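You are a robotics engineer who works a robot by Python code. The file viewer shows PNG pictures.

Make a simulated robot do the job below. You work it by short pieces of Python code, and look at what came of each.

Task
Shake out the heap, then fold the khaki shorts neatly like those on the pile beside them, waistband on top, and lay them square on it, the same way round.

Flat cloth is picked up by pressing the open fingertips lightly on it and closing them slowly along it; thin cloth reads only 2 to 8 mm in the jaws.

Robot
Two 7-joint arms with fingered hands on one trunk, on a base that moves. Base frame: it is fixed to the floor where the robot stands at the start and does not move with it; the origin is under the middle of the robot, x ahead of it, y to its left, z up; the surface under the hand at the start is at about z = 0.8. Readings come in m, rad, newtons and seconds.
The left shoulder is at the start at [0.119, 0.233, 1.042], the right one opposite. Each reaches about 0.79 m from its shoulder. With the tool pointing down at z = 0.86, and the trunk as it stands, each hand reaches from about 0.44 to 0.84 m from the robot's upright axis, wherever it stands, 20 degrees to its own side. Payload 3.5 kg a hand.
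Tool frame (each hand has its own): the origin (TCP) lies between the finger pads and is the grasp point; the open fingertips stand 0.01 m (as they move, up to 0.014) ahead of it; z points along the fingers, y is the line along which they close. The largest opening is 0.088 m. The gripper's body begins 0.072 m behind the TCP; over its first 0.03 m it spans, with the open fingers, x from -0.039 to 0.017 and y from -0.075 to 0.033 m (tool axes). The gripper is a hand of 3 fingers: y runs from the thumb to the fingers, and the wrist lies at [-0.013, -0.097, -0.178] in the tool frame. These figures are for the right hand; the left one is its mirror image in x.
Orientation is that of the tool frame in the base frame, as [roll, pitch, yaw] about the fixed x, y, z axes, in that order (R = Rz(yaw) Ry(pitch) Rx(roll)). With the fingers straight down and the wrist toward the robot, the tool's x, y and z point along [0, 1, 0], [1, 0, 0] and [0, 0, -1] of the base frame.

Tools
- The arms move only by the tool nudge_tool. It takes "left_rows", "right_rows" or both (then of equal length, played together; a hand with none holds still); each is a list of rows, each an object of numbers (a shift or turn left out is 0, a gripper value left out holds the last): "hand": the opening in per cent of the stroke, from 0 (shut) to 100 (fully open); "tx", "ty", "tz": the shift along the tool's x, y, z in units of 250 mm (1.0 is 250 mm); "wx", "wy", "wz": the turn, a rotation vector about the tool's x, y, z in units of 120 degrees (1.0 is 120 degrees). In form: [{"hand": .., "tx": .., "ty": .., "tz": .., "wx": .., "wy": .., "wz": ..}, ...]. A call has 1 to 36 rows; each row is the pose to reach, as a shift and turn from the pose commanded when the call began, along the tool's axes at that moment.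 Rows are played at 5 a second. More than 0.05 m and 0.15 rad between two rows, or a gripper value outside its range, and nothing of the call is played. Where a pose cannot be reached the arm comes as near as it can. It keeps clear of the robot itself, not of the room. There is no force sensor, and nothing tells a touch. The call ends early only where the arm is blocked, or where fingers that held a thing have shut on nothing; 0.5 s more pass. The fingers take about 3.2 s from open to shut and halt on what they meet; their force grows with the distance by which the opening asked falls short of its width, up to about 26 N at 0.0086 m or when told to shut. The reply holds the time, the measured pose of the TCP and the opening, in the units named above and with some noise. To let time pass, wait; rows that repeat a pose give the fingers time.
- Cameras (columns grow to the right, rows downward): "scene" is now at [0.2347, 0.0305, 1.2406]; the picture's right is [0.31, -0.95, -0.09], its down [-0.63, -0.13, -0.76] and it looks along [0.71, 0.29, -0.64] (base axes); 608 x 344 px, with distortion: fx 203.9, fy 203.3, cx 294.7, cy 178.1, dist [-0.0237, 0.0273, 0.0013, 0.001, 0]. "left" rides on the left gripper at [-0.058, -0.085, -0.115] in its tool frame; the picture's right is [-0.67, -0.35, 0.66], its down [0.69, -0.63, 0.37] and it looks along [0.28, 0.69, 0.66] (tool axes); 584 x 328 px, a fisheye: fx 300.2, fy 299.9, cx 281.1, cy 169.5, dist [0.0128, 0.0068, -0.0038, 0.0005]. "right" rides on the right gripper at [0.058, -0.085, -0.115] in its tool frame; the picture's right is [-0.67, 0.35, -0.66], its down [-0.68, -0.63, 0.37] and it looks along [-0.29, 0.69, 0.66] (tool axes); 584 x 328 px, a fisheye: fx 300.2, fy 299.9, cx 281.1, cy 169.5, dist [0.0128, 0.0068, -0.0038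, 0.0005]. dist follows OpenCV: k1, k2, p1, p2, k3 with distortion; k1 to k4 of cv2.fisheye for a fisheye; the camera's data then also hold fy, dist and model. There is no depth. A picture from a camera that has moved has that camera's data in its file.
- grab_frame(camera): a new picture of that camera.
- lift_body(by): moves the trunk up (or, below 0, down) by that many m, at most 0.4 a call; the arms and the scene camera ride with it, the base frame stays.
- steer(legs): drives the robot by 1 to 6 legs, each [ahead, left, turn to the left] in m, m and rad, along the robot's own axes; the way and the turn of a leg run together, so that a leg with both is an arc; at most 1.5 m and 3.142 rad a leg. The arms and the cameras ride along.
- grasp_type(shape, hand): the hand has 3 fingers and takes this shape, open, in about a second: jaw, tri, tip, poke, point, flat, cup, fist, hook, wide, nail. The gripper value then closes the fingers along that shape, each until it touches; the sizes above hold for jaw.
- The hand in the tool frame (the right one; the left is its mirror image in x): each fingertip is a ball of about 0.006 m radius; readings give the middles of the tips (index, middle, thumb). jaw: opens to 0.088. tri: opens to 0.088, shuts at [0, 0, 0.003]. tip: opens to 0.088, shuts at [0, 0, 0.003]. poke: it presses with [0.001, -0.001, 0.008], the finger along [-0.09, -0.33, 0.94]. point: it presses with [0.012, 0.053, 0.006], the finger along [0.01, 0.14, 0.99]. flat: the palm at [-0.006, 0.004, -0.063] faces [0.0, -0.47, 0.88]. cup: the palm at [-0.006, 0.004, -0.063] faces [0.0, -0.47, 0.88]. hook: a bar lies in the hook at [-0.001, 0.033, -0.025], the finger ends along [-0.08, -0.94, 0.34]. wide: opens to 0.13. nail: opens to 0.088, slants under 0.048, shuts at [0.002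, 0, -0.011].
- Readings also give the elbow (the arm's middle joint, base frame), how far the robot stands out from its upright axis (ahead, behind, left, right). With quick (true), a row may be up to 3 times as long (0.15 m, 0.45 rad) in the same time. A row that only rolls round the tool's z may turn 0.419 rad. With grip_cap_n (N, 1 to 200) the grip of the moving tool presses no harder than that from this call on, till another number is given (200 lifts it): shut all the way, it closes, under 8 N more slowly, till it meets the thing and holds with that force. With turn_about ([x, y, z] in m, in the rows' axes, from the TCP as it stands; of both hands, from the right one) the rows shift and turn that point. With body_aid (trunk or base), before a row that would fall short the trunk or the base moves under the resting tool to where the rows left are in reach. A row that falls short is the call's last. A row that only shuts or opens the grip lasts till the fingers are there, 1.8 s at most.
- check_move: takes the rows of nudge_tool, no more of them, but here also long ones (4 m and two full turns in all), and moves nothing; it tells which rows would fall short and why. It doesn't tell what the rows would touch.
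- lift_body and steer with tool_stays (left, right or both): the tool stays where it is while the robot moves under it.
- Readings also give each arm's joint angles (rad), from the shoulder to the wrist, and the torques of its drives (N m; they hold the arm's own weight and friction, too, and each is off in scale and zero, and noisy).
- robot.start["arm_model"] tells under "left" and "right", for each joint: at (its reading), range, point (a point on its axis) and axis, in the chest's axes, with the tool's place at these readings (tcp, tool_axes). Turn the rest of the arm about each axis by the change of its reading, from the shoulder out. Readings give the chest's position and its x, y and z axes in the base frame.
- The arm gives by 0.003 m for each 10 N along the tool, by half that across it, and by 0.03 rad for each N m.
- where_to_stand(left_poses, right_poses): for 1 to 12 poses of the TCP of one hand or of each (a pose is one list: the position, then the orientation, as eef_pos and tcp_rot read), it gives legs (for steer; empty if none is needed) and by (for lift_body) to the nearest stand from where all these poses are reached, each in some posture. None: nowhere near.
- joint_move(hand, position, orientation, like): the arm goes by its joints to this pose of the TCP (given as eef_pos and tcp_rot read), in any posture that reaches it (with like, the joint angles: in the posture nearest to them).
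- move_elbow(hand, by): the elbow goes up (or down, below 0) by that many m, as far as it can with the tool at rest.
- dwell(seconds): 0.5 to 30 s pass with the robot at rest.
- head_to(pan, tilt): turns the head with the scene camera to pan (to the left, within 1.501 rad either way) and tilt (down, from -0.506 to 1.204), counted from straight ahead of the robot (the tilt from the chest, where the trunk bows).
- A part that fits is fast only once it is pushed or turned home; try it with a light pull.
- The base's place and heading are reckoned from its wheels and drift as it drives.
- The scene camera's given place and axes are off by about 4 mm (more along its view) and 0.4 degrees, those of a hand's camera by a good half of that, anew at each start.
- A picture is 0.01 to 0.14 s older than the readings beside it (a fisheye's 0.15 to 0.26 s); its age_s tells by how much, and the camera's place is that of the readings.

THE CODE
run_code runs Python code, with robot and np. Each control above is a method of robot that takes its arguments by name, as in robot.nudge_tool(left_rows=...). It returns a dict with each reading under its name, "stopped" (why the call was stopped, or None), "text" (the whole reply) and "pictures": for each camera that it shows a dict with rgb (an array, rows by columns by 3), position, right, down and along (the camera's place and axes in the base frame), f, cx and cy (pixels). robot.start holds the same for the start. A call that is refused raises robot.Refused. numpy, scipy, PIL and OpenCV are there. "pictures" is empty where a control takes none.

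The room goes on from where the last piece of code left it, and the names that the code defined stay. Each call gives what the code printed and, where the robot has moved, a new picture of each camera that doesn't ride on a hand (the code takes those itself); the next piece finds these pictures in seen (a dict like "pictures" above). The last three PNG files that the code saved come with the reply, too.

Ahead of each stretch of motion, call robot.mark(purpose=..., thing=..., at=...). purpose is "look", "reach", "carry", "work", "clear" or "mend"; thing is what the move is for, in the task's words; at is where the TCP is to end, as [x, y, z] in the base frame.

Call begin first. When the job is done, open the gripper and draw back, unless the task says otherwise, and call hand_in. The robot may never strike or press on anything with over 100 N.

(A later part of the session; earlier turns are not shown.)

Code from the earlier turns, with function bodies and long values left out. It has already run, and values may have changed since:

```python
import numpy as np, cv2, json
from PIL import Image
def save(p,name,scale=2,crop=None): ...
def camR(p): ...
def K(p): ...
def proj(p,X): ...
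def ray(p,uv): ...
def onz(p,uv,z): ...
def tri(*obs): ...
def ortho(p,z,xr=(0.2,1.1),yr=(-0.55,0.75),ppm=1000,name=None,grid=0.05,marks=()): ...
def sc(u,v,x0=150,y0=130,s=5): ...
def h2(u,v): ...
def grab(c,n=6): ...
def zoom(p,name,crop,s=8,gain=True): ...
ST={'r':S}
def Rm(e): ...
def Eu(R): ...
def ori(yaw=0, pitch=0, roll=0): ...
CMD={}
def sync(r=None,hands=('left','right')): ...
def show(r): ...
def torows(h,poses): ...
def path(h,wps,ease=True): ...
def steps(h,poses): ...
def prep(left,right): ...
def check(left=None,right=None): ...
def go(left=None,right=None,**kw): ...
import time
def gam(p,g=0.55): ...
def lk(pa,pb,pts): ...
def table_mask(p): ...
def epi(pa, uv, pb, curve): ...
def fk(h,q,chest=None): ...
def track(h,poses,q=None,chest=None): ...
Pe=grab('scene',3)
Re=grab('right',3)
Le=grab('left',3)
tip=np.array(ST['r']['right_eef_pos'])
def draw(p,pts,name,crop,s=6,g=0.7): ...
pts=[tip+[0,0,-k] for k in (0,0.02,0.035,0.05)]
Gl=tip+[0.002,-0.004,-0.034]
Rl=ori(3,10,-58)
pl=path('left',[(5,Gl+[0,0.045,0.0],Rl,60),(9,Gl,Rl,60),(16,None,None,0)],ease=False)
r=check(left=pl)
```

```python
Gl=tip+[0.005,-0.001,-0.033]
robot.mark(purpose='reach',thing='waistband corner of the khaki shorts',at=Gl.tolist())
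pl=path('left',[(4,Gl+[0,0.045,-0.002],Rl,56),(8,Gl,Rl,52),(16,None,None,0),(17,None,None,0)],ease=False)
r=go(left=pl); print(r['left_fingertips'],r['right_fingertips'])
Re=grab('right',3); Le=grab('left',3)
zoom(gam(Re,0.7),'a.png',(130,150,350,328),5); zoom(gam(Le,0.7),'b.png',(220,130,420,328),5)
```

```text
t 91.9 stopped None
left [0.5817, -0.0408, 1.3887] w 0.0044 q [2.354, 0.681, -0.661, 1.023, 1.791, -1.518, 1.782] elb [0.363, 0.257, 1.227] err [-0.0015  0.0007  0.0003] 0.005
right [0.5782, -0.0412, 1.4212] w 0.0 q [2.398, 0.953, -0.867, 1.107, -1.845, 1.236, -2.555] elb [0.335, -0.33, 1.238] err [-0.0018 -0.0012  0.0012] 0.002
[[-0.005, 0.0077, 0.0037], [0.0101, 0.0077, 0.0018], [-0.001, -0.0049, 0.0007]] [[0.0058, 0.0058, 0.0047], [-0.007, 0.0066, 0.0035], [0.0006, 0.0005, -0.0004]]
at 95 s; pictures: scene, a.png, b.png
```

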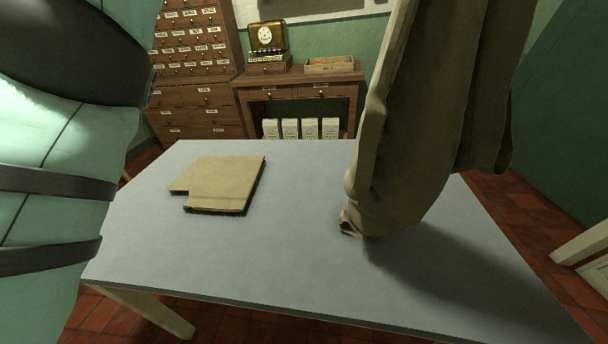

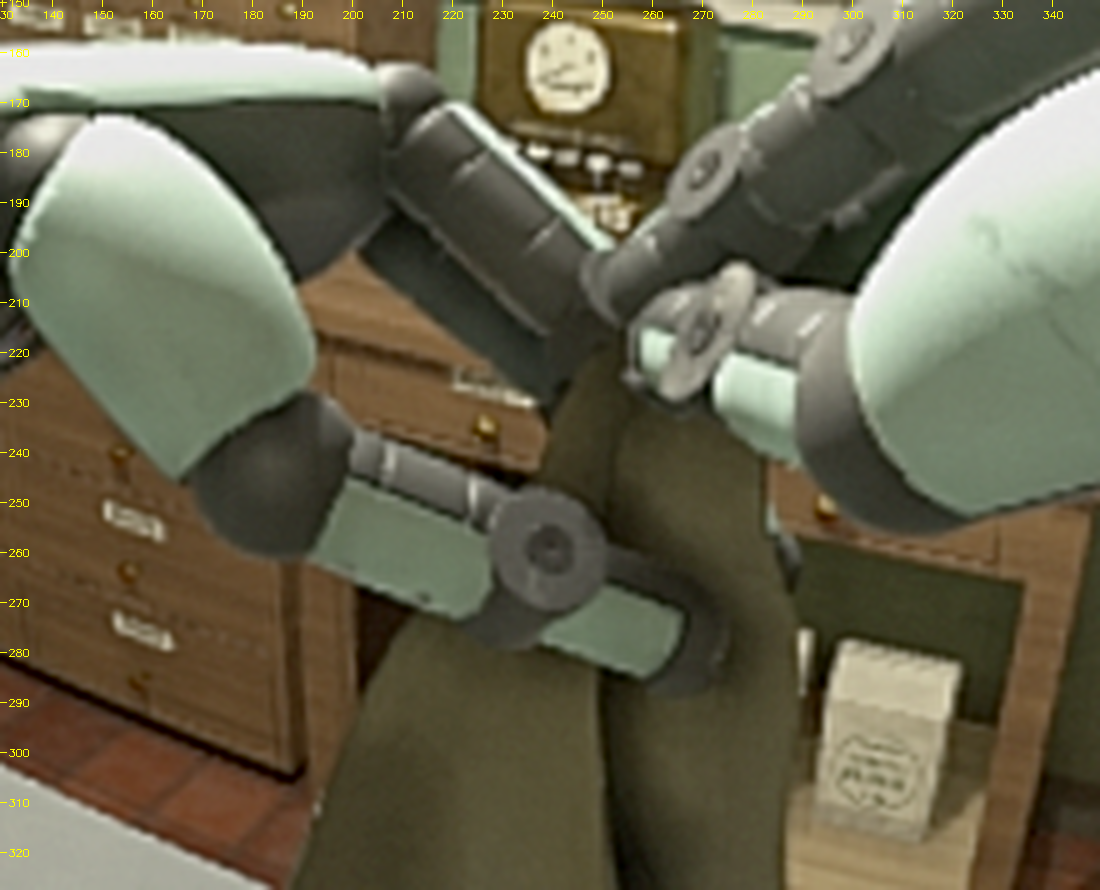

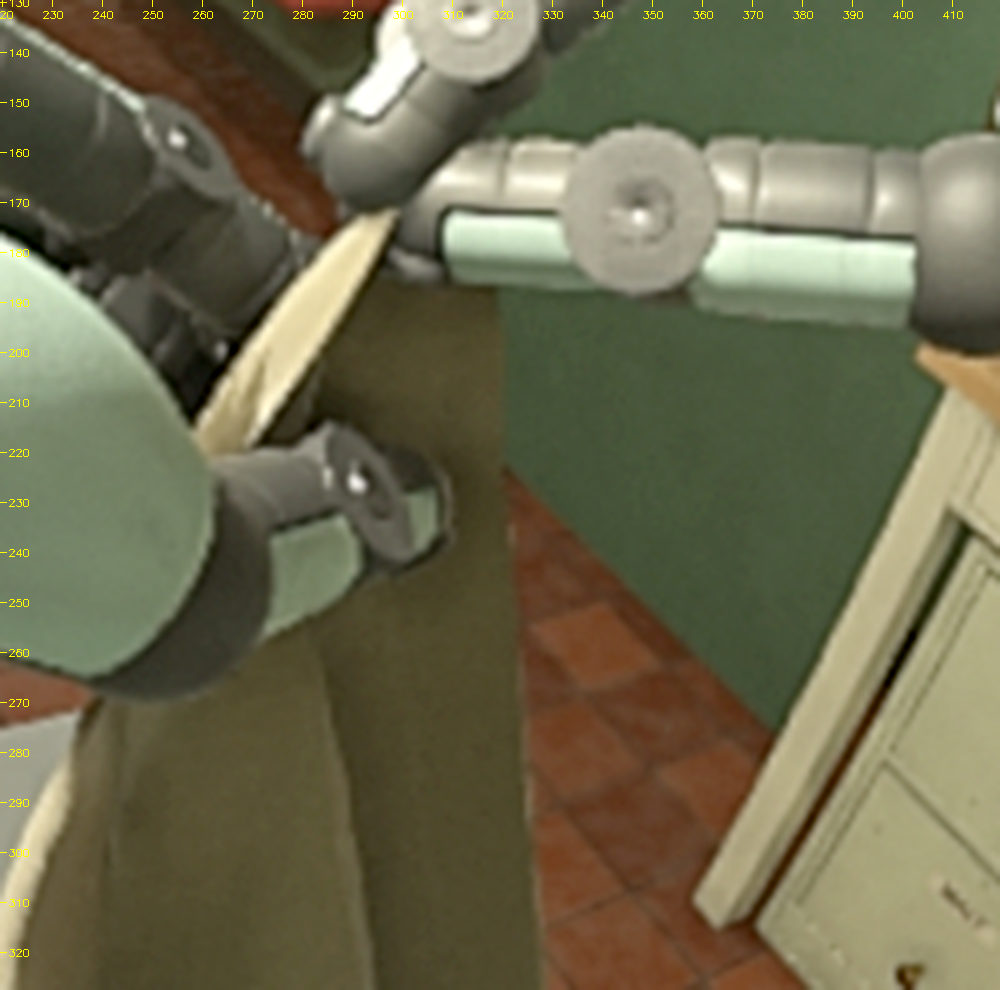

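```python
robot.mark(purpose='reach',thing='second waistband corner of the khaki shorts',at=[0.57,-0.03,1.09])
pr=path('right',[(4,None,None,42),(8,[0.565,-0.14,1.40],ori(3,22,58),60),(18,[0.53,-0.17,1.11],ori(-5,0,80),65)],ease=False)
pl=path('left',[(6,None,None,0),(16,[0.59,0.08,1.46],ori(0,25,-50),0)],ease=False)
r=check(left=pl,right=pr)
if 'every row' in r['text']:
    r=go(left=pl,right=pr); print(r['left_fingertips']); time.sleep(2)
```

```text
{'left': (np.float64(0.0225), 0.029), 'right': (np.float64(0.0449), 0.054)}
every row is in reach
left fingertips at the last pose, as now bent (base frame): [[0.594, 0.076, 1.465], [0.599, 0.086, 1.455], [0.584, 0.08, 1.458]]
right fingertips at the last pose, as now bent (base frame): [[0.536, -0.166, 1.117], [0.536, -0.169, 1.104], [0.529, -0.171, 1.112]]
t 101.0 stopped None
left [0.5882, 0.0805, 1.46] w 0.0034 q [2.48, 0.775, -0.541, 0.716, 1.834, -1.611, 1.258] elb [0.332, 0.28, 1.261] err [-0.0018  0.0005  0.    ] 0.003
right [0.5288, -0.1709, 1.1109] w 0.0541 q [0.972, 1.696, -0.374, 2.142, -1.293, 0.321, -1.843] elb [0.198, -0.523, 1.082] err [-0.0012 -0.0009  0.0009] 0.005
[[-0.005, 0.0077, 0.0037], [0.0099, 0.0062, 0.0018], [-0.0017, -0.004, 0.0014]]
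at 101 s; pictures: scene
```

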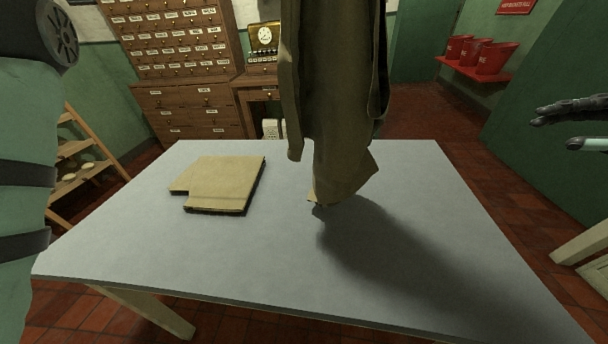

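```python
Rf=grab('right',3); Pf=grab('scene',3)
save(gam(Rf,0.7),'a.png',2); zoom(gam(Pf,0.6),'b.png',(290,0,520,250),4)
```

```text
at 107 s; pictures: a.png, b.png
```

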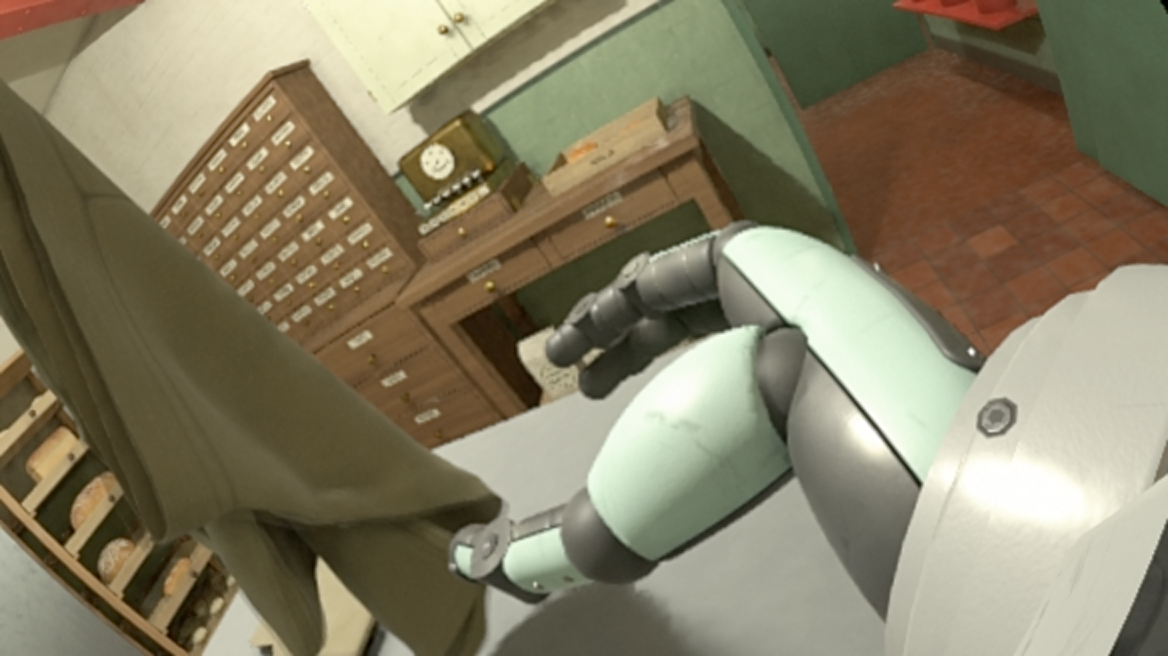

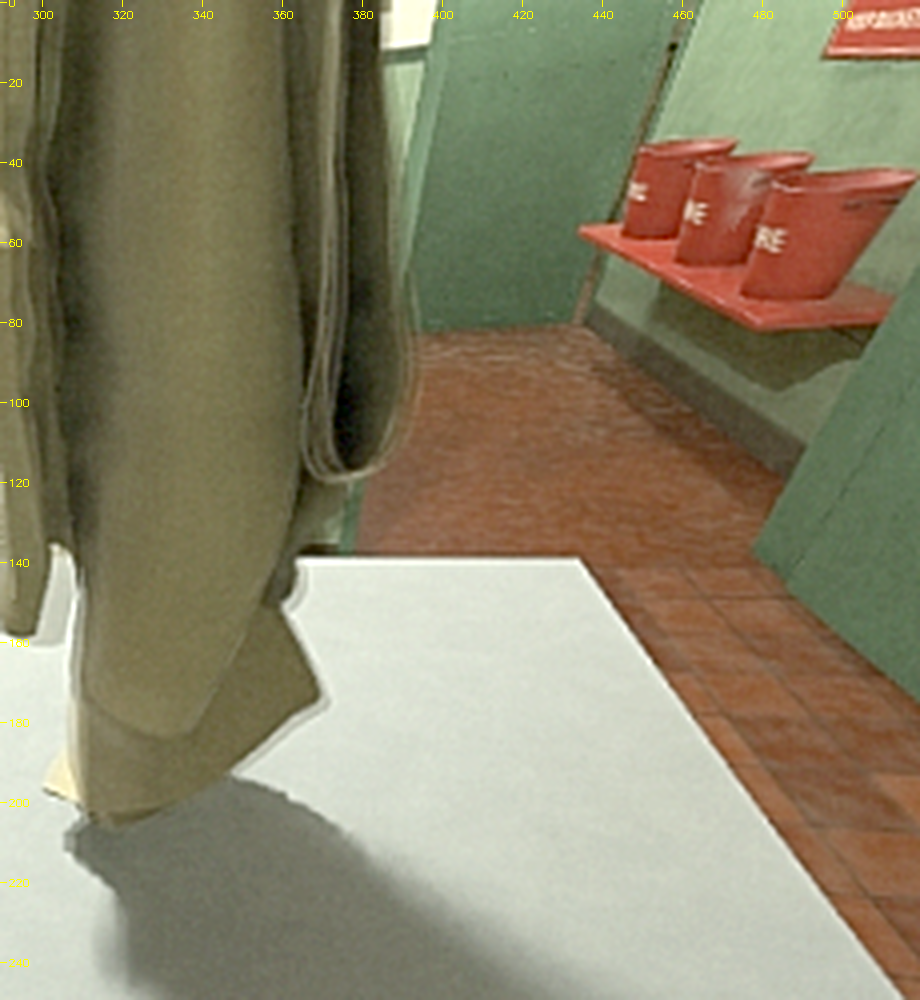

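```python
time.sleep(2)
Rf=grab('right',4); Pf=grab('scene',4)
zoom(gam(Rf,0.5),'a.png',(0,150,200,328),6); zoom(gam(Pf,0.5),'b.png',(330,40,420,170),8)
print(tri((Pf,[376,119]),(Rf,[80,270])))
```

```text
(array([0.4896, 0.0173, 1.1316]), [2.9, 3.9])
at 109 s; pictures: a.png, b.png
```

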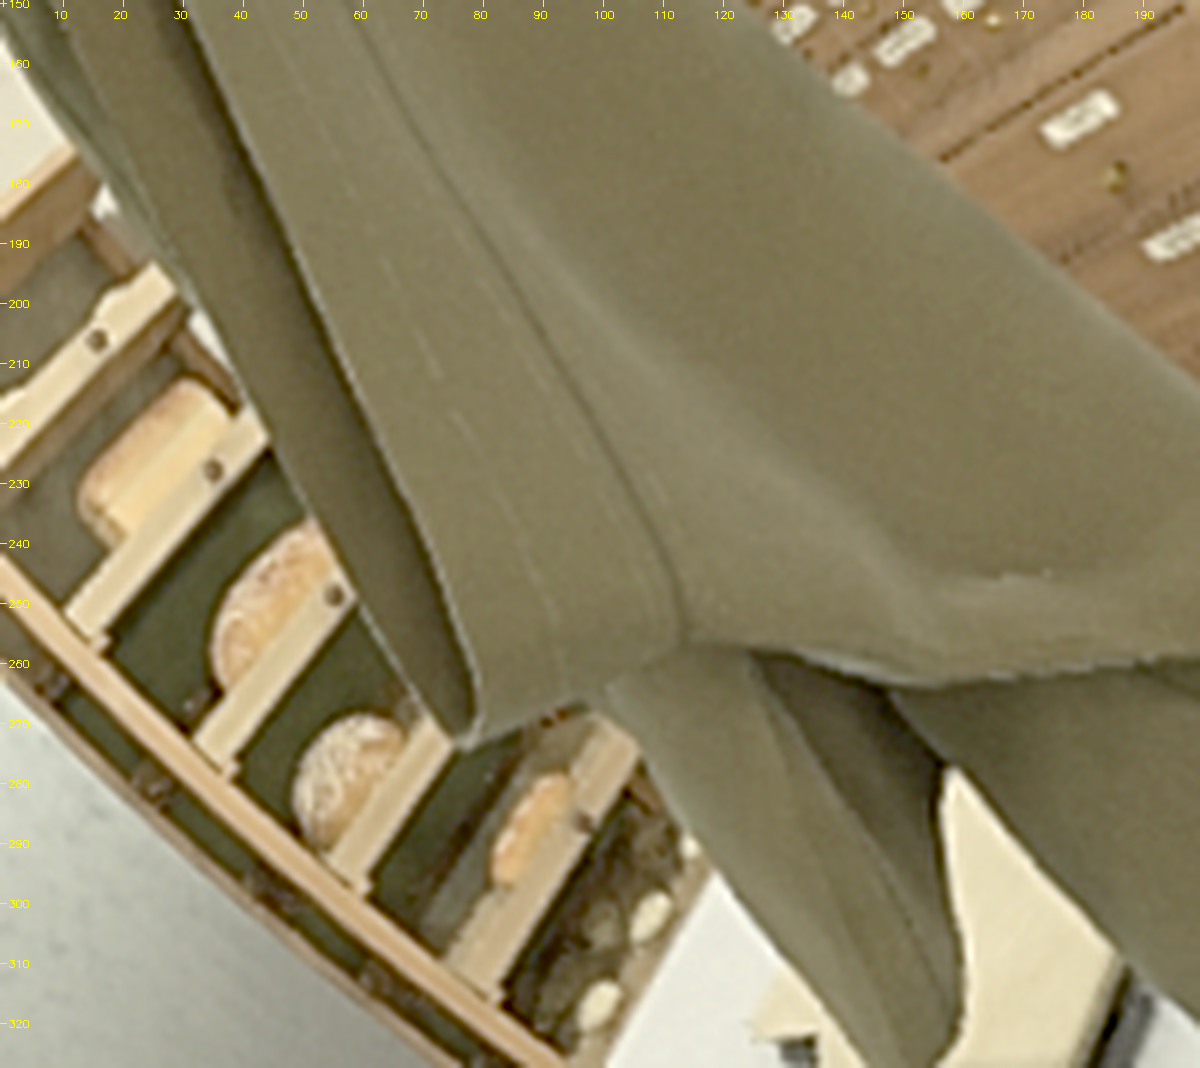

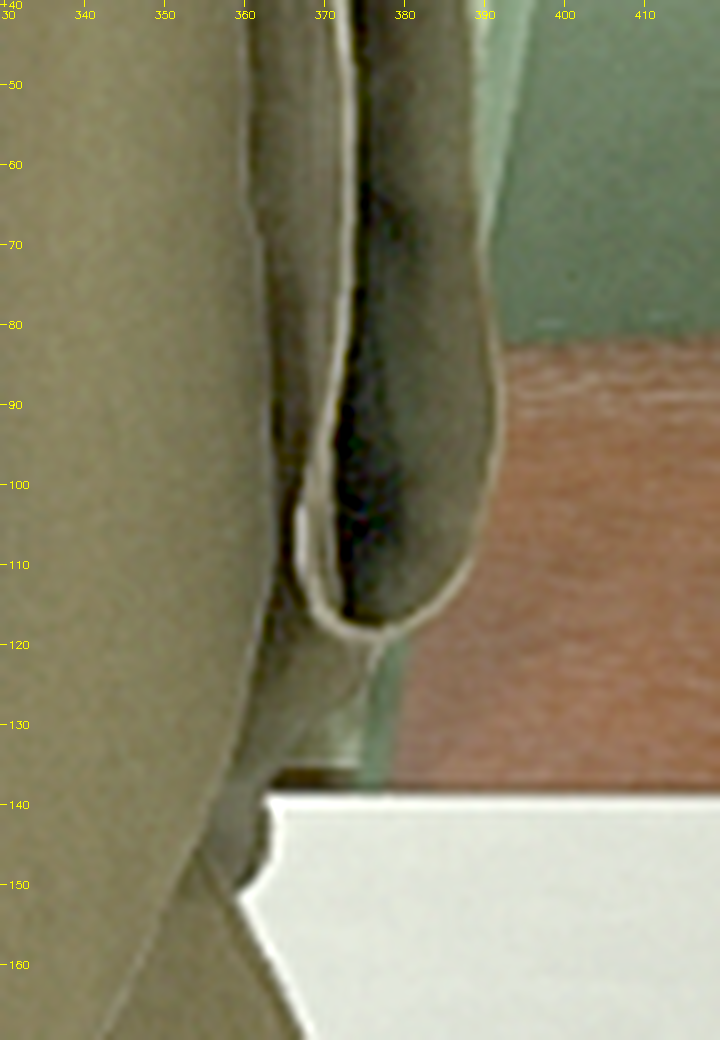

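```python
print(tri((Pf,[376,119]),(Rf,[77,274])), epi(Rf,[113,257],Pf,[[377,120],[370,132],[360,150]]))
G=np.array([0.508,0.02,1.146])
for yaw,pit,roll in [(-70,0,80),(-60,0,80),(-50,0,80),(-60,0,55),(-70,0,50),(-60,20,80),(-60,-20,80),(-45,0,60)]:
    Rg=ori(yaw,pit,roll); pre=G-np.array([0.05,0.01,0])
    pr=path('right',[(14,pre,Rg,60),(17,G,Rg,60)])
    o=track('right',pr); print(yaw,pit,roll,o[-1][0].round(2),round(max(e for q,e in o),4)); print('   ',robot.check_move(right_rows=torows('right',pr))['text'].split('\n')[0][:170])
```

```text
(array([0.4852, 0.0174, 1.1325]), [2.2, 2.8]) (array([0.522 , 0.015 , 1.1177]), np.float64(3.9))
-70 0 80 [ 2.87  0.56 -1.88  2.03 -2.65  2.09 -0.17] 0.0555
    right hand would fall short: row 5, 6, 7, 8, 9, 10, 11, 12, 13, 14, 15, 16, 17 (row 5: joint 4 at its end (1 is at the shoulder); short by 0.016 m and 0.07 rad; another p
-60 0 80 [ 2.86  0.67 -1.9   2.15 -2.69  1.9  -0.09] 0.0538
    right hand would fall short: row 5, 6, 7, 8, 9, 10, 11, 12, 13, 14, 15, 16, 17 (row 5: joint 4 at its end (1 is at the shoulder); short by 0.008 m and 0.035 rad; another 
-50 0 80 [ 2.81  0.81 -1.88  2.24 -2.79  1.74 -0.07] 0.0468
    right hand would fall short: row 6, 7, 8, 9, 10, 11, 12, 13, 14, 15, 16, 17 (row 6: joint 4, 5 at its end (1 is at the shoulder); short by 0.009 m and 0.035 rad; another 
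-60 0 55 [ 2.49  0.73 -1.37  1.94 -2.8   2.35 -1.01] 0.0003
    right hand would fall short: row 10, 11, 12, 13, 14, 15, 16, 17 (row 10: the arm would meet the robot's body; short by 0.006 m and 0.052 rad; another posture of the arm r
-70 0 50 [ 2.59  0.64 -1.46  1.77 -2.72  2.47 -1.06] 0.0003
    right hand would fall short: row 9, 10, 11, 12, 13, 14, 15, 16, 17 (row 9: the arm would meet the robot's body; short by 0.005 m and 0.035 rad; another posture of the arm
-60 20 80 [ 2.95  0.55 -2.06  2.18 -2.84  1.97 -0.21] 0.0983
    right hand would fall short: row 5, 6, 7, 8, 9, 10, 11, 12, 13, 14, 15, 16, 17 (row 5: joint 4, 5 at its end (1 is at the shoulder); short by 0.009 m and 0.035 rad; anoth
-60 -20 80 [ 2.51  0.79 -1.47  2.12 -2.82  2.13 -0.22] 0.0314
    right hand would fall short: row 6, 7, 8, 9, 10, 11, 12, 13, 14 (row 6: joint 4, 5 at its end (1 is at the shoulder); short by 0.016 m and 0.07 rad; another posture of th
-45 0 60 [ 2.31  0.87 -1.22  2.11 -2.83  2.1  -0.98] 0.0002
    right hand would fall short: row 12, 13, 14, 15, 16, 17 (row 12: the arm would meet the robot's body; short by 0.006 m and 0.052 rad; another posture of the arm reaches t
at 109 s; pictures: scene
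```

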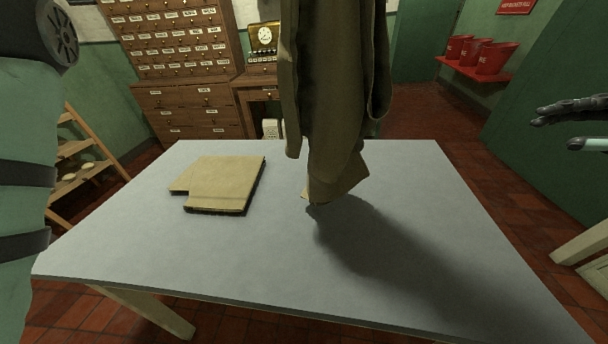

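```python
for yaw,pit,roll,p in [(50,25,-50,[0.63,0.08,1.40]),(50,15,-60,[0.63,0.09,1.41]),(55,10,-65,[0.64,0.10,1.41]),(45,25,-50,[0.62,0.10,1.40])]:
    pl=path('left',[(12,p,ori(yaw,pit,roll),0)])
    o=track('left',pl); print(yaw,pit,roll,o[-1][0].round(2),round(max(e for q,e in o),4)); print('   ',robot.check_move(left_rows=torows('left',pl))['text'].split('\n')[0][:170])
for yaw,pit,roll in [(-40,0,75),(-45,0,60),(-35,0,80)]:
    G=np.array([0.62,0.0,1.09]);Rg=ori(yaw,pit,roll); pre=G-0.09*Rg[:,2]
    pr=path('right',[(10,pre,Rg,60),(14,G,Rg,60)])
    o=track('right',pr); print(yaw,pit,roll,o[-1][0].round(2),round(max(e for q,e in o),4)); print('   ',robot.check_move(right_rows=torows('right',pr))['text'].split('\n')[0][:170])
```

```text
50 25 -50 [ 2.49  0.73 -0.98  1.08  1.39 -1.96  2.27] 0.0
    every row is in reach
50 15 -60 [ 2.46  0.79 -0.92  1.11  1.43 -1.87  2.39] 0.0
    every row is in reach
55 10 -65 [ 2.45  0.79 -0.93  1.1   1.4  -1.88  2.52] 0.0
    every row is in reach
45 25 -50 [ 2.45  0.83 -0.93  1.19  1.44 -1.92  2.21] 0.0
    every row is in reach
-40 0 75 [ 2.75  0.78 -2.28  2.01 -2.84  1.06  0.26] 0.0337
    right hand would fall short: row 9, 10, 11, 12, 13, 14 (row 9: joint 5 at its end (1 is at the shoulder); short by 0.014 m and 0.07 rad; another posture of the arm reache
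-45 0 60 [ 2.15  0.89 -1.37  1.9  -2.84  1.68 -0.89] 0.0003
    every row is in reach
-35 0 80 [ 2.79  0.75 -2.4   2.05 -2.84  1.04  0.55] 0.0985
    right hand would fall short: row 8, 9, 10, 11, 12, 13, 14 (row 8: joint 5 at its end (1 is at the shoulder); short by 0.005 m and 0.017 rad; another posture of the arm re
at 109 s; pictures: scene
```

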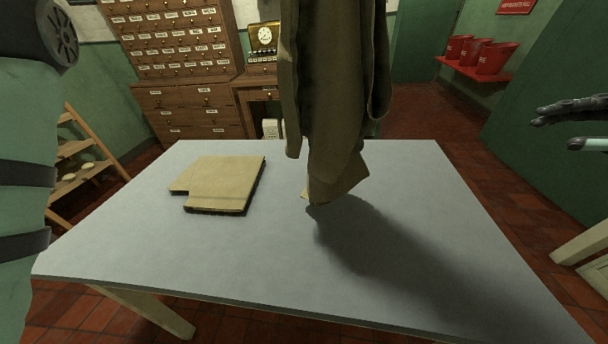

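```python
pl=path('left',[(12,[0.63,0.10,1.43],ori(62,22,-52),0)])
pr=path('right',[(12,[0.55,-0.135,1.15],ori(-28,0,58),65)])
r=check(left=pl,right=pr)
if 'every row' in r['text']:
    robot.mark(purpose='reach',thing='second waistband corner of the khaki shorts',at=[0.63,0.0,1.11])
    r=go(left=pl,right=pr); time.sleep(2.5)
```

```text
{'left': (np.float64(0.0049), 0.097), 'right': (np.float64(0.0052), 0.05)}
every row is in reach
left fingertips at the last pose, as now bent (base frame): [[0.636, 0.104, 1.435], [0.629, 0.111, 1.424], [0.628, 0.097, 1.429]]
right fingertips at the last pose, as now bent (base frame): [[0.581, -0.147, 1.154], [0.578, -0.154, 1.142], [0.519, -0.118, 1.15]]
t 112.6 stopped None
left [0.6283, 0.1003, 1.4304] w 0.0018 q [2.599, 0.614, -0.995, 0.822, 1.326, -2.065, 2.33] elb [0.323, 0.22, 1.276] err [-0.0017  0.0003  0.0004] 0.006
right [0.5492, -0.136, 1.1507] w 0.0541 q [1.803, 1.463, -0.794, 2.159, -2.299, 1.381, -1.381] elb [0.2801, -0.474, 1.13] err [-0.0008 -0.001   0.0007] 0.003
at 113 s; pictures: scene
```

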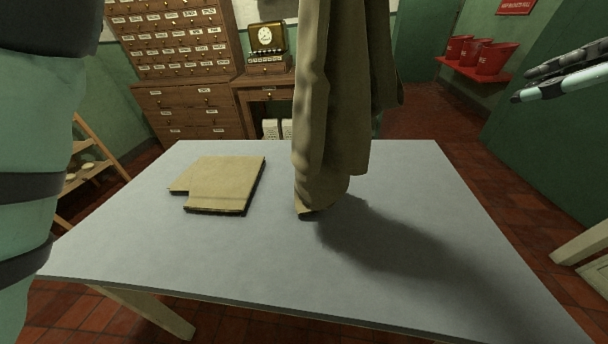

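```python
time.sleep(1)
Rf=grab('right',3); Pf=grab('scene',3)
save(gam(Rf,0.6),'a.png',2); zoom(gam(Pf,0.5),'b.png',(300,0,480,220),5)
```

```text
at 119 s; pictures: a.png, b.png
```

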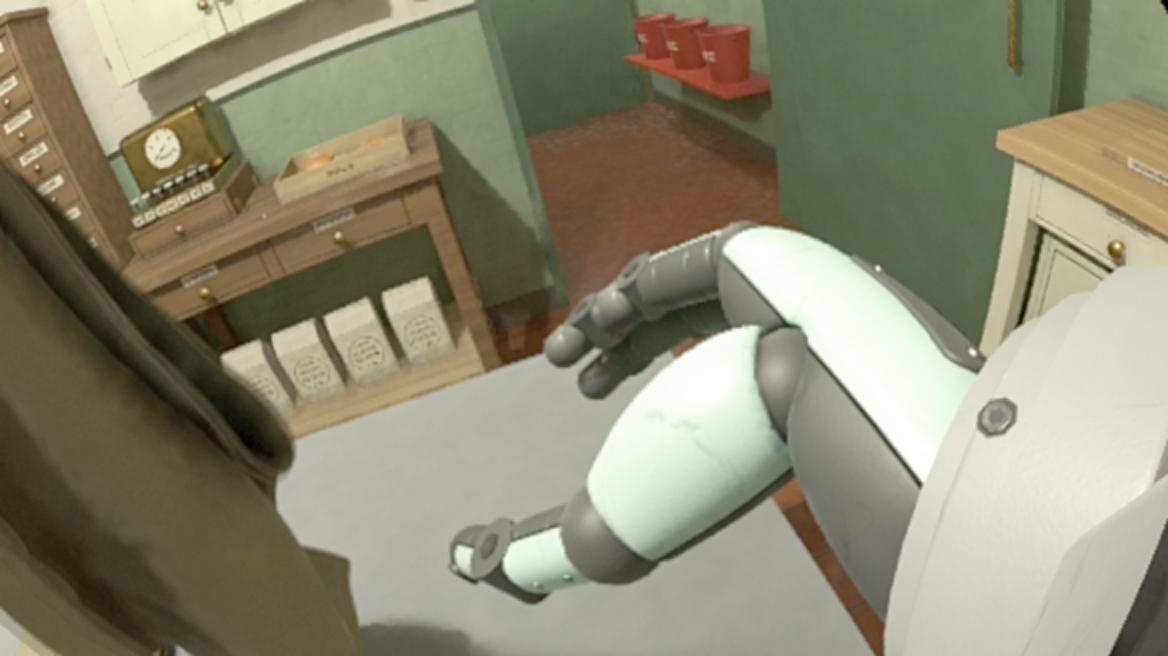

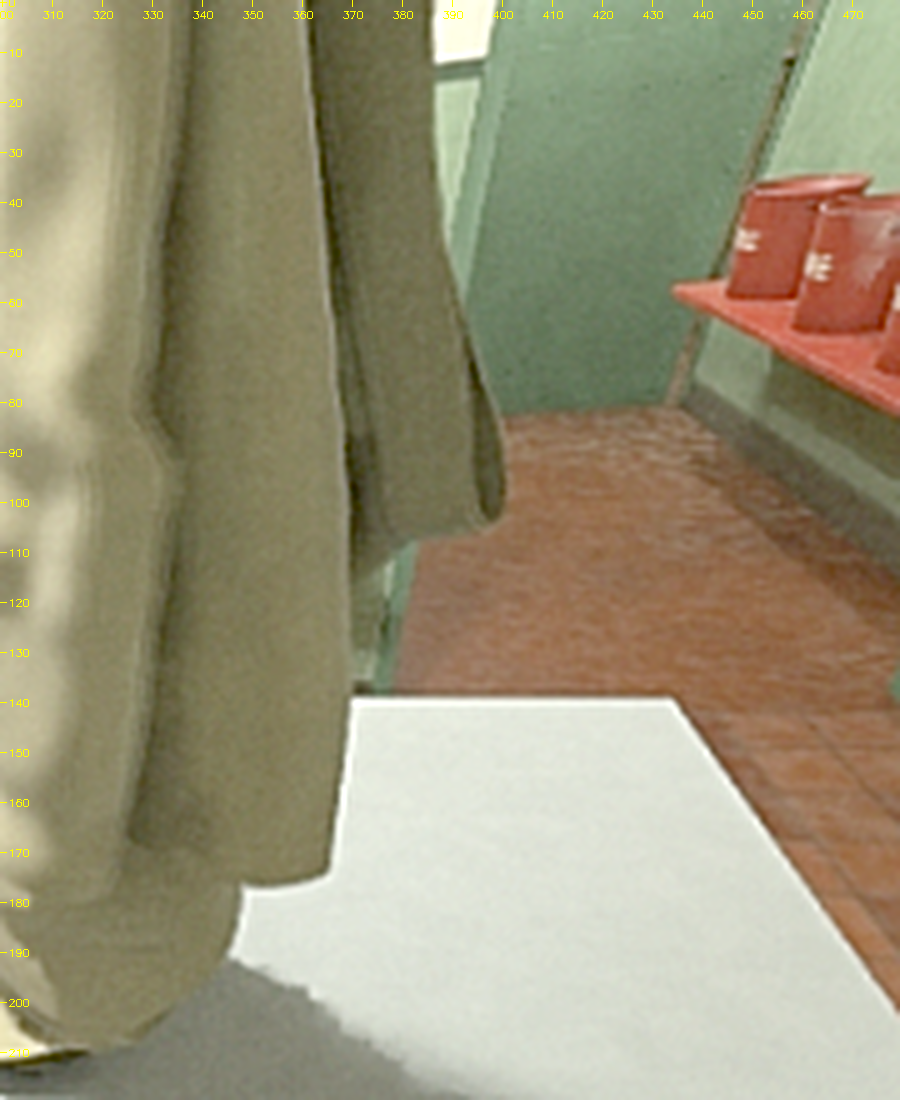

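```python
Rf=grab('right',5); Pf=grab('scene',5)
zoom(gam(Rf,0.45),'a.png',(60,150,180,280),8); zoom(gam(Pf,0.5),'b.png',(350,60,420,130),10)
C2,e=tri((Pf,[398,105]),(Rf,[142,235])); print(C2,e)
```

```text
[ 0.6113 -0.0185  1.1038] [1.6, 3.1]
at 120 s; pictures: a.png, b.png
```

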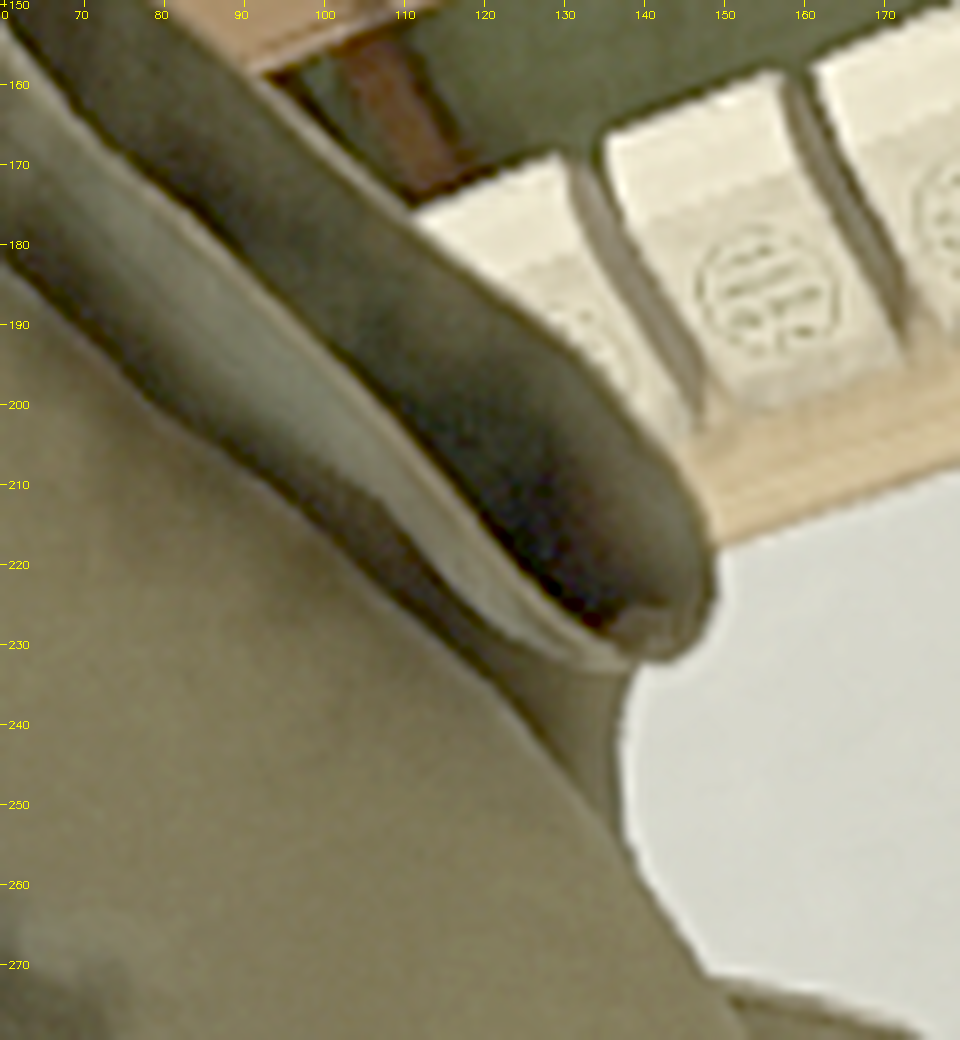

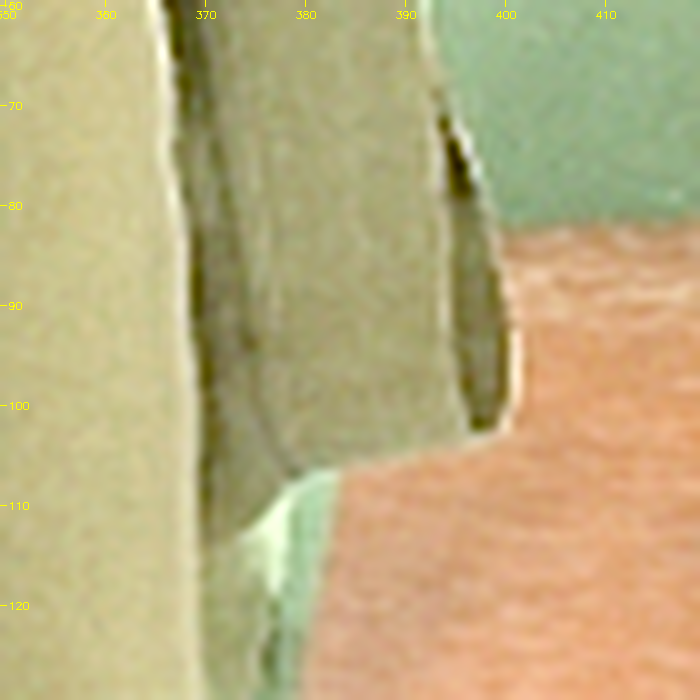

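```python
G=np.array([0.626,0.003,1.127]); Rg=ori(-30,0,62); dd=np.array([0.5,0.86,0])
pr=path('right',[(5,G-0.055*dd+[0,0,0.006],Rg,52),(9,G,Rg,50)])
r=check(right=pr)
if 'every row' in r['text']:
    robot.mark(purpose='reach',thing='second waistband corner of the khaki shorts',at=G.tolist())
    r=go(right=pr)
    Rg1=grab('right',2); Pg=grab('scene',2)
    zoom(gam(Rg1,0.5),'a.png',(160,120,360,328),5); zoom(gam(Pg,0.5),'b.png',(340,40,450,140),8)
```

```text
{'right': (np.float64(0.0261), 0.018)}
every row is in reach
right fingertips at the last pose, as now bent (base frame): [[0.657, -0.01, 1.132], [0.654, -0.016, 1.119], [0.596, 0.021, 1.128]]
t 122.0 stopped None
left [0.6284, 0.101, 1.4305] w 0.0013 q [2.599, 0.614, -0.995, 0.822, 1.326, -2.066, 2.332] elb [0.323, 0.22, 1.276] err [-0.0016  0.001   0.0005] 0.005
right [0.625, 0.0027, 1.1279] w 0.0445 q [1.93, 0.949, -1.021, 1.866, -2.716, 1.457, -1.183] elb [0.385, -0.357, 1.121] err [-0.001  -0.0003  0.0009] 0.006
at 122 s; pictures: scene, a.png, b.png
```

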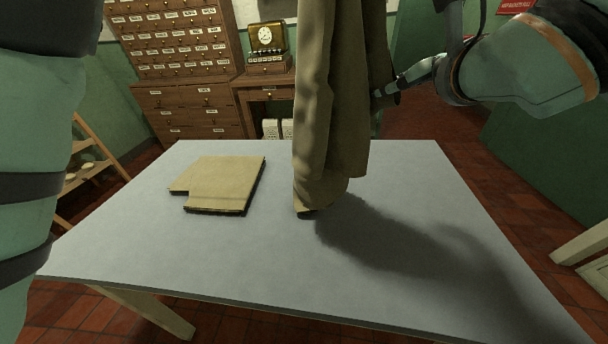

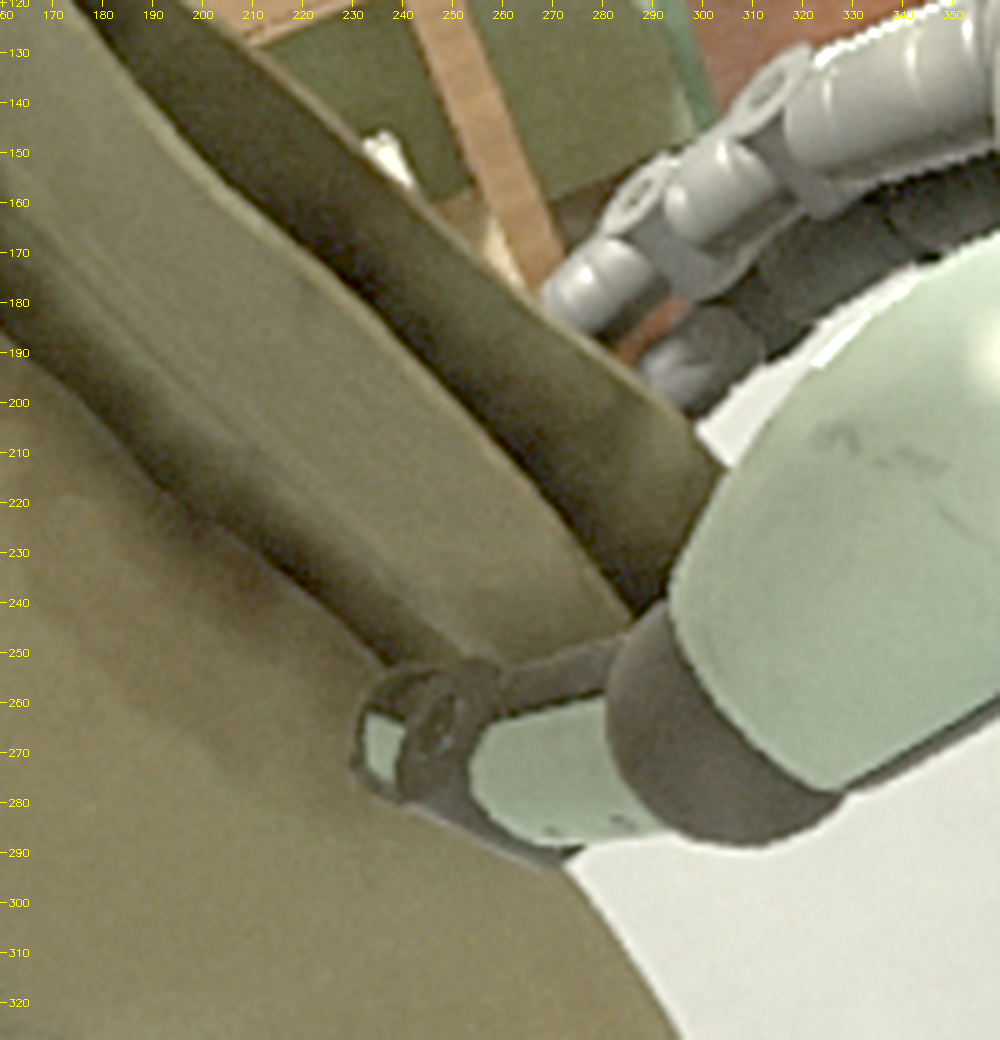

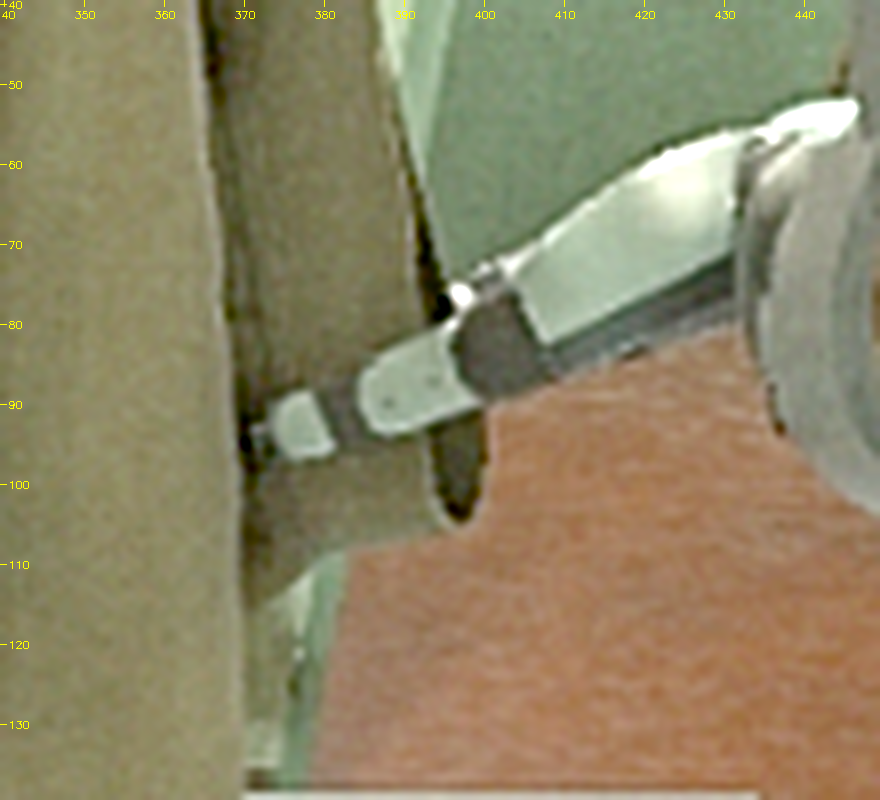

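```python
pr=path('right',[(7,G+[0,0,-0.002],None,0),(8,None,None,0)],ease=False)
r=go(right=pr); print(r['right_fingertips'],r['left_fingertips'])
Rg1=grab('right',2); Lg=grab('left',2)
zoom(gam(Rg1,0.5),'a.png',(160,120,360,328),5); zoom(gam(Lg,0.6),'b.png',(200,120,400,328),5)
print(np.linalg.norm(CMD['left'][0]-CMD['right'][0]))
```

```text
t 125.4 stopped None
left [0.6283, 0.101, 1.4305] w 0.0013 q [2.599, 0.614, -0.995, 0.822, 1.326, -2.066, 2.332] elb [0.323, 0.22, 1.276] err [-0.0017  0.001   0.0005] 0.005
right [0.6252, 0.0026, 1.127] w 0.0044 q [1.927, 0.948, -1.023, 1.866, -2.717, 1.456, -1.18] elb [0.385, -0.357, 1.12] err [-0.0008 -0.0004  0.002 ] 0.006
[[0.0048, 0.0073, 0.0027], [-0.0089, 0.0054, 0.0004], [0.001, -0.0017, -0.0003]] [[-0.0059, 0.0048, 0.003], [0.0083, 0.0079, 0.0034], [0.0017, -0.0027, 0.0007]]
0.32007811546558435
at 127 s; pictures: scene, a.png, b.png
```

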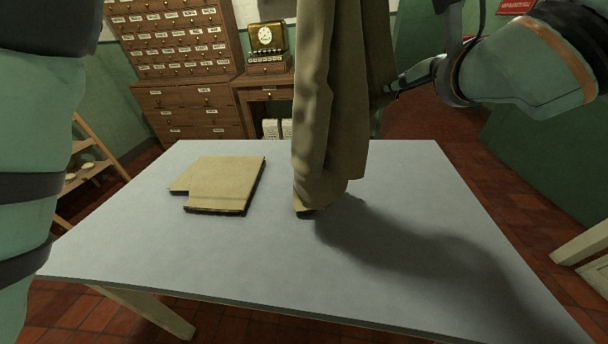

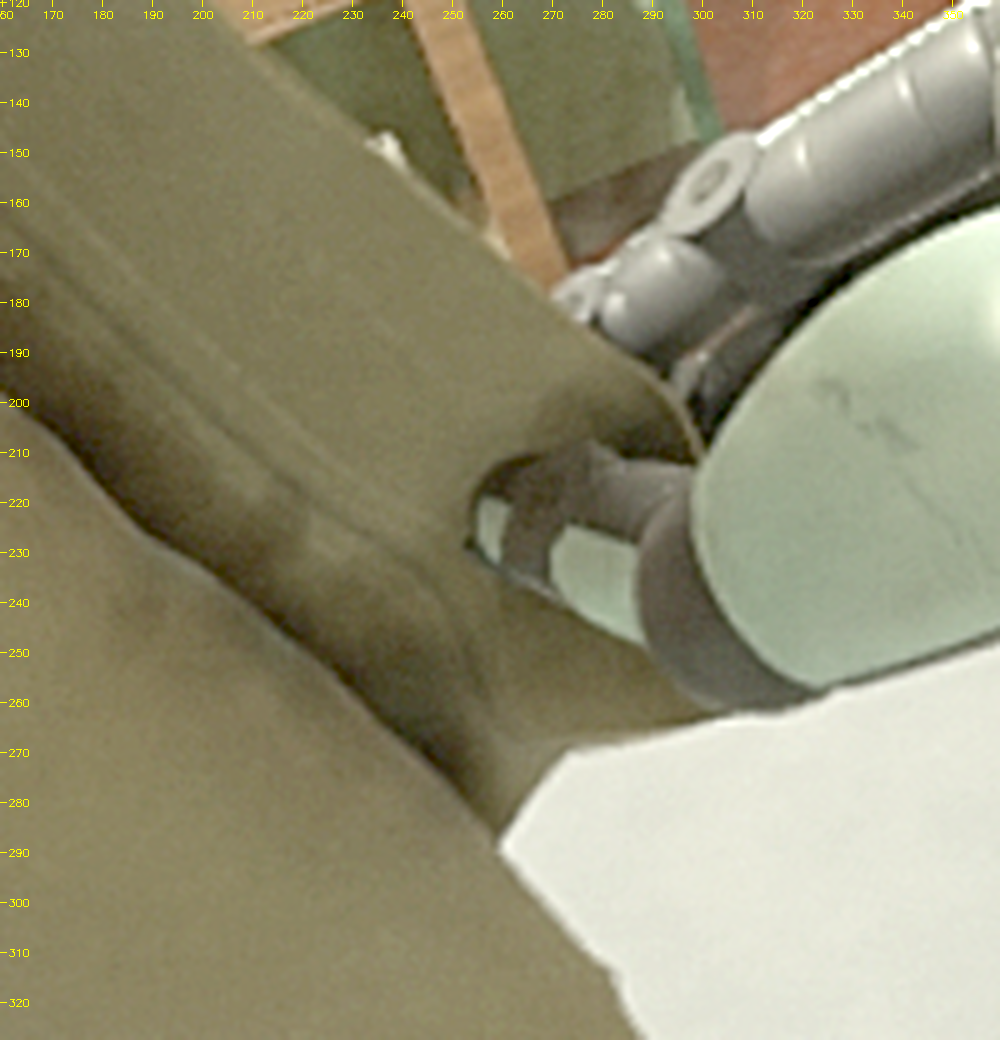

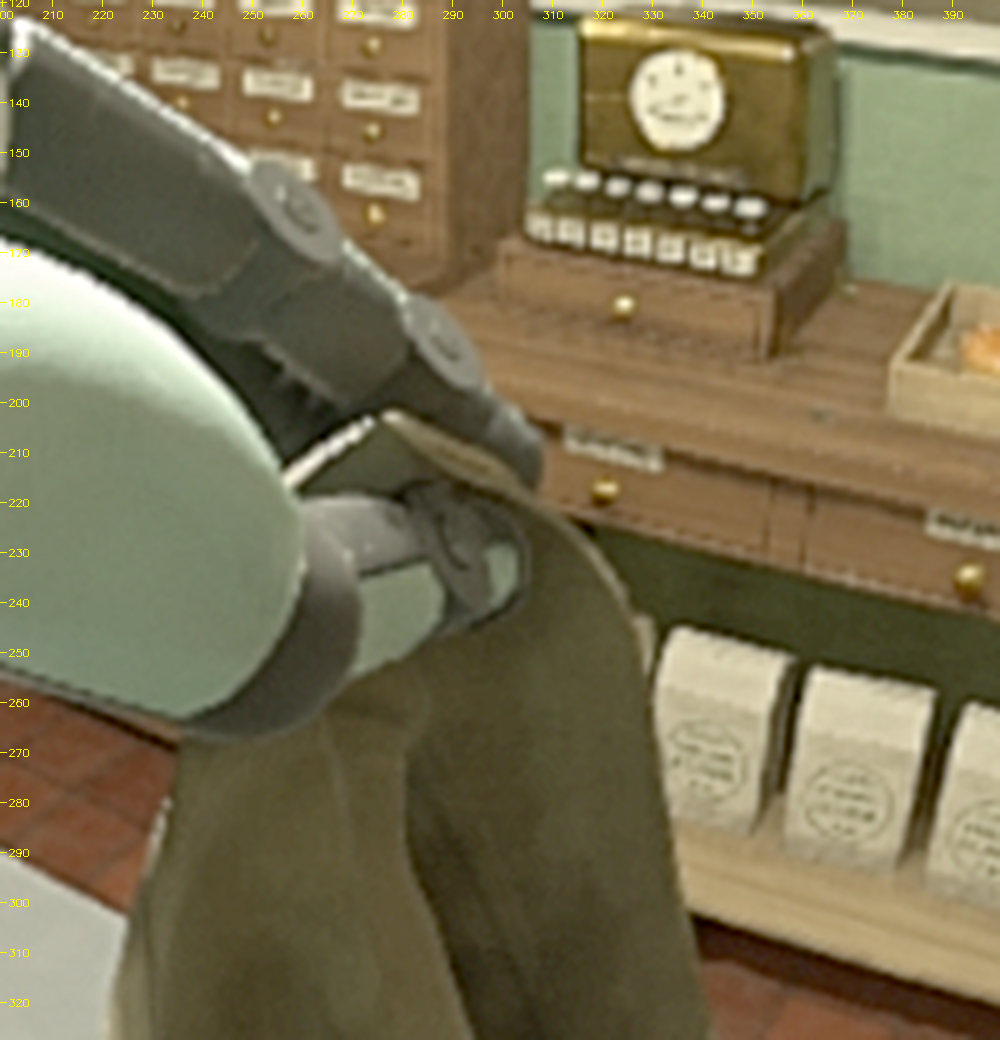

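```python
TH=np.radians(8.25)
pl=path('left',[(8,[0.60,0.165,1.42],ori(35,30,-40),0),(16,[0.53,0.205,1.37],ori(8,38,-25),0)])
pr=path('right',[(8,[0.60,-0.10,1.25],ori(-12,18,42),0),(16,[0.577,-0.116,1.37],ori(8,38,25),0)])
print([round(float(np.linalg.norm(a[0]-b[0])),3) for a,b in zip(pl,pr)])
r=check(left=pl,right=pr)
if 'every row' in r['text']:
    robot.mark(purpose='work',thing='khaki shorts: hold open by the waistband',at=[0.577,-0.116,1.37])
    r=go(left=pl,right=pr); time.sleep(1.5); print(r['right_fingertips'],r['left_fingertips'])
    Rh=grab('right',2); Lh=grab('left',2); save(gam(Rh,0.7),'a.png',2); save(gam(Lh,0.7),'b.png',2); Ph=grab('scene',2); save(gam(Ph,0.7),'c.png',2)
```

```text
[0.317, 0.313, 0.311, 0.311, 0.312, 0.314, 0.315, 0.315, 0.314, 0.313, 0.313, 0.314, 0.315, 0.318, 0.322, 0.324]
{'left': (np.float64(0.0152), 0.059), 'right': (np.float64(0.0256), 0.071)}
every row is in reach
left fingertips at the last pose, as now bent (base frame): [[0.534, 0.2, 1.373], [0.538, 0.213, 1.37], [0.527, 0.206, 1.367]]
right fingertips at the last pose, as now bent (base frame): [[0.58, -0.109, 1.374], [0.583, -0.123, 1.369], [0.573, -0.116, 1.369]]
t 130.6 stopped None
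left [0.5284, 0.2048, 1.3692] w 0.001 q [2.241, 1.311, -0.656, 1.634, 1.806, -1.782, 1.541] elb [0.291, 0.428, 1.201] err [-0.0016 -0.0002 -0.0008] 0.009
right [0.5753, -0.1129, 1.371] w 0.0005 q [2.372, 1.173, -0.946, 1.412, -2.054, 1.347, -2.684] elb [0.309, -0.388, 1.225] err [-0.0017  0.0031  0.001 ] 0.004
[[0.0056, 0.0076, 0.0038], [-0.0087, 0.004, 0.0018], [0.0025, -0.0032, 0.001]] [[-0.0057, 0.0039, 0.0019], [0.0078, 0.0071, 0.0028], [0.0017, -0.0027, 0.0007]]
at 136 s; pictures: scene, a.png, b.png, c.png
```

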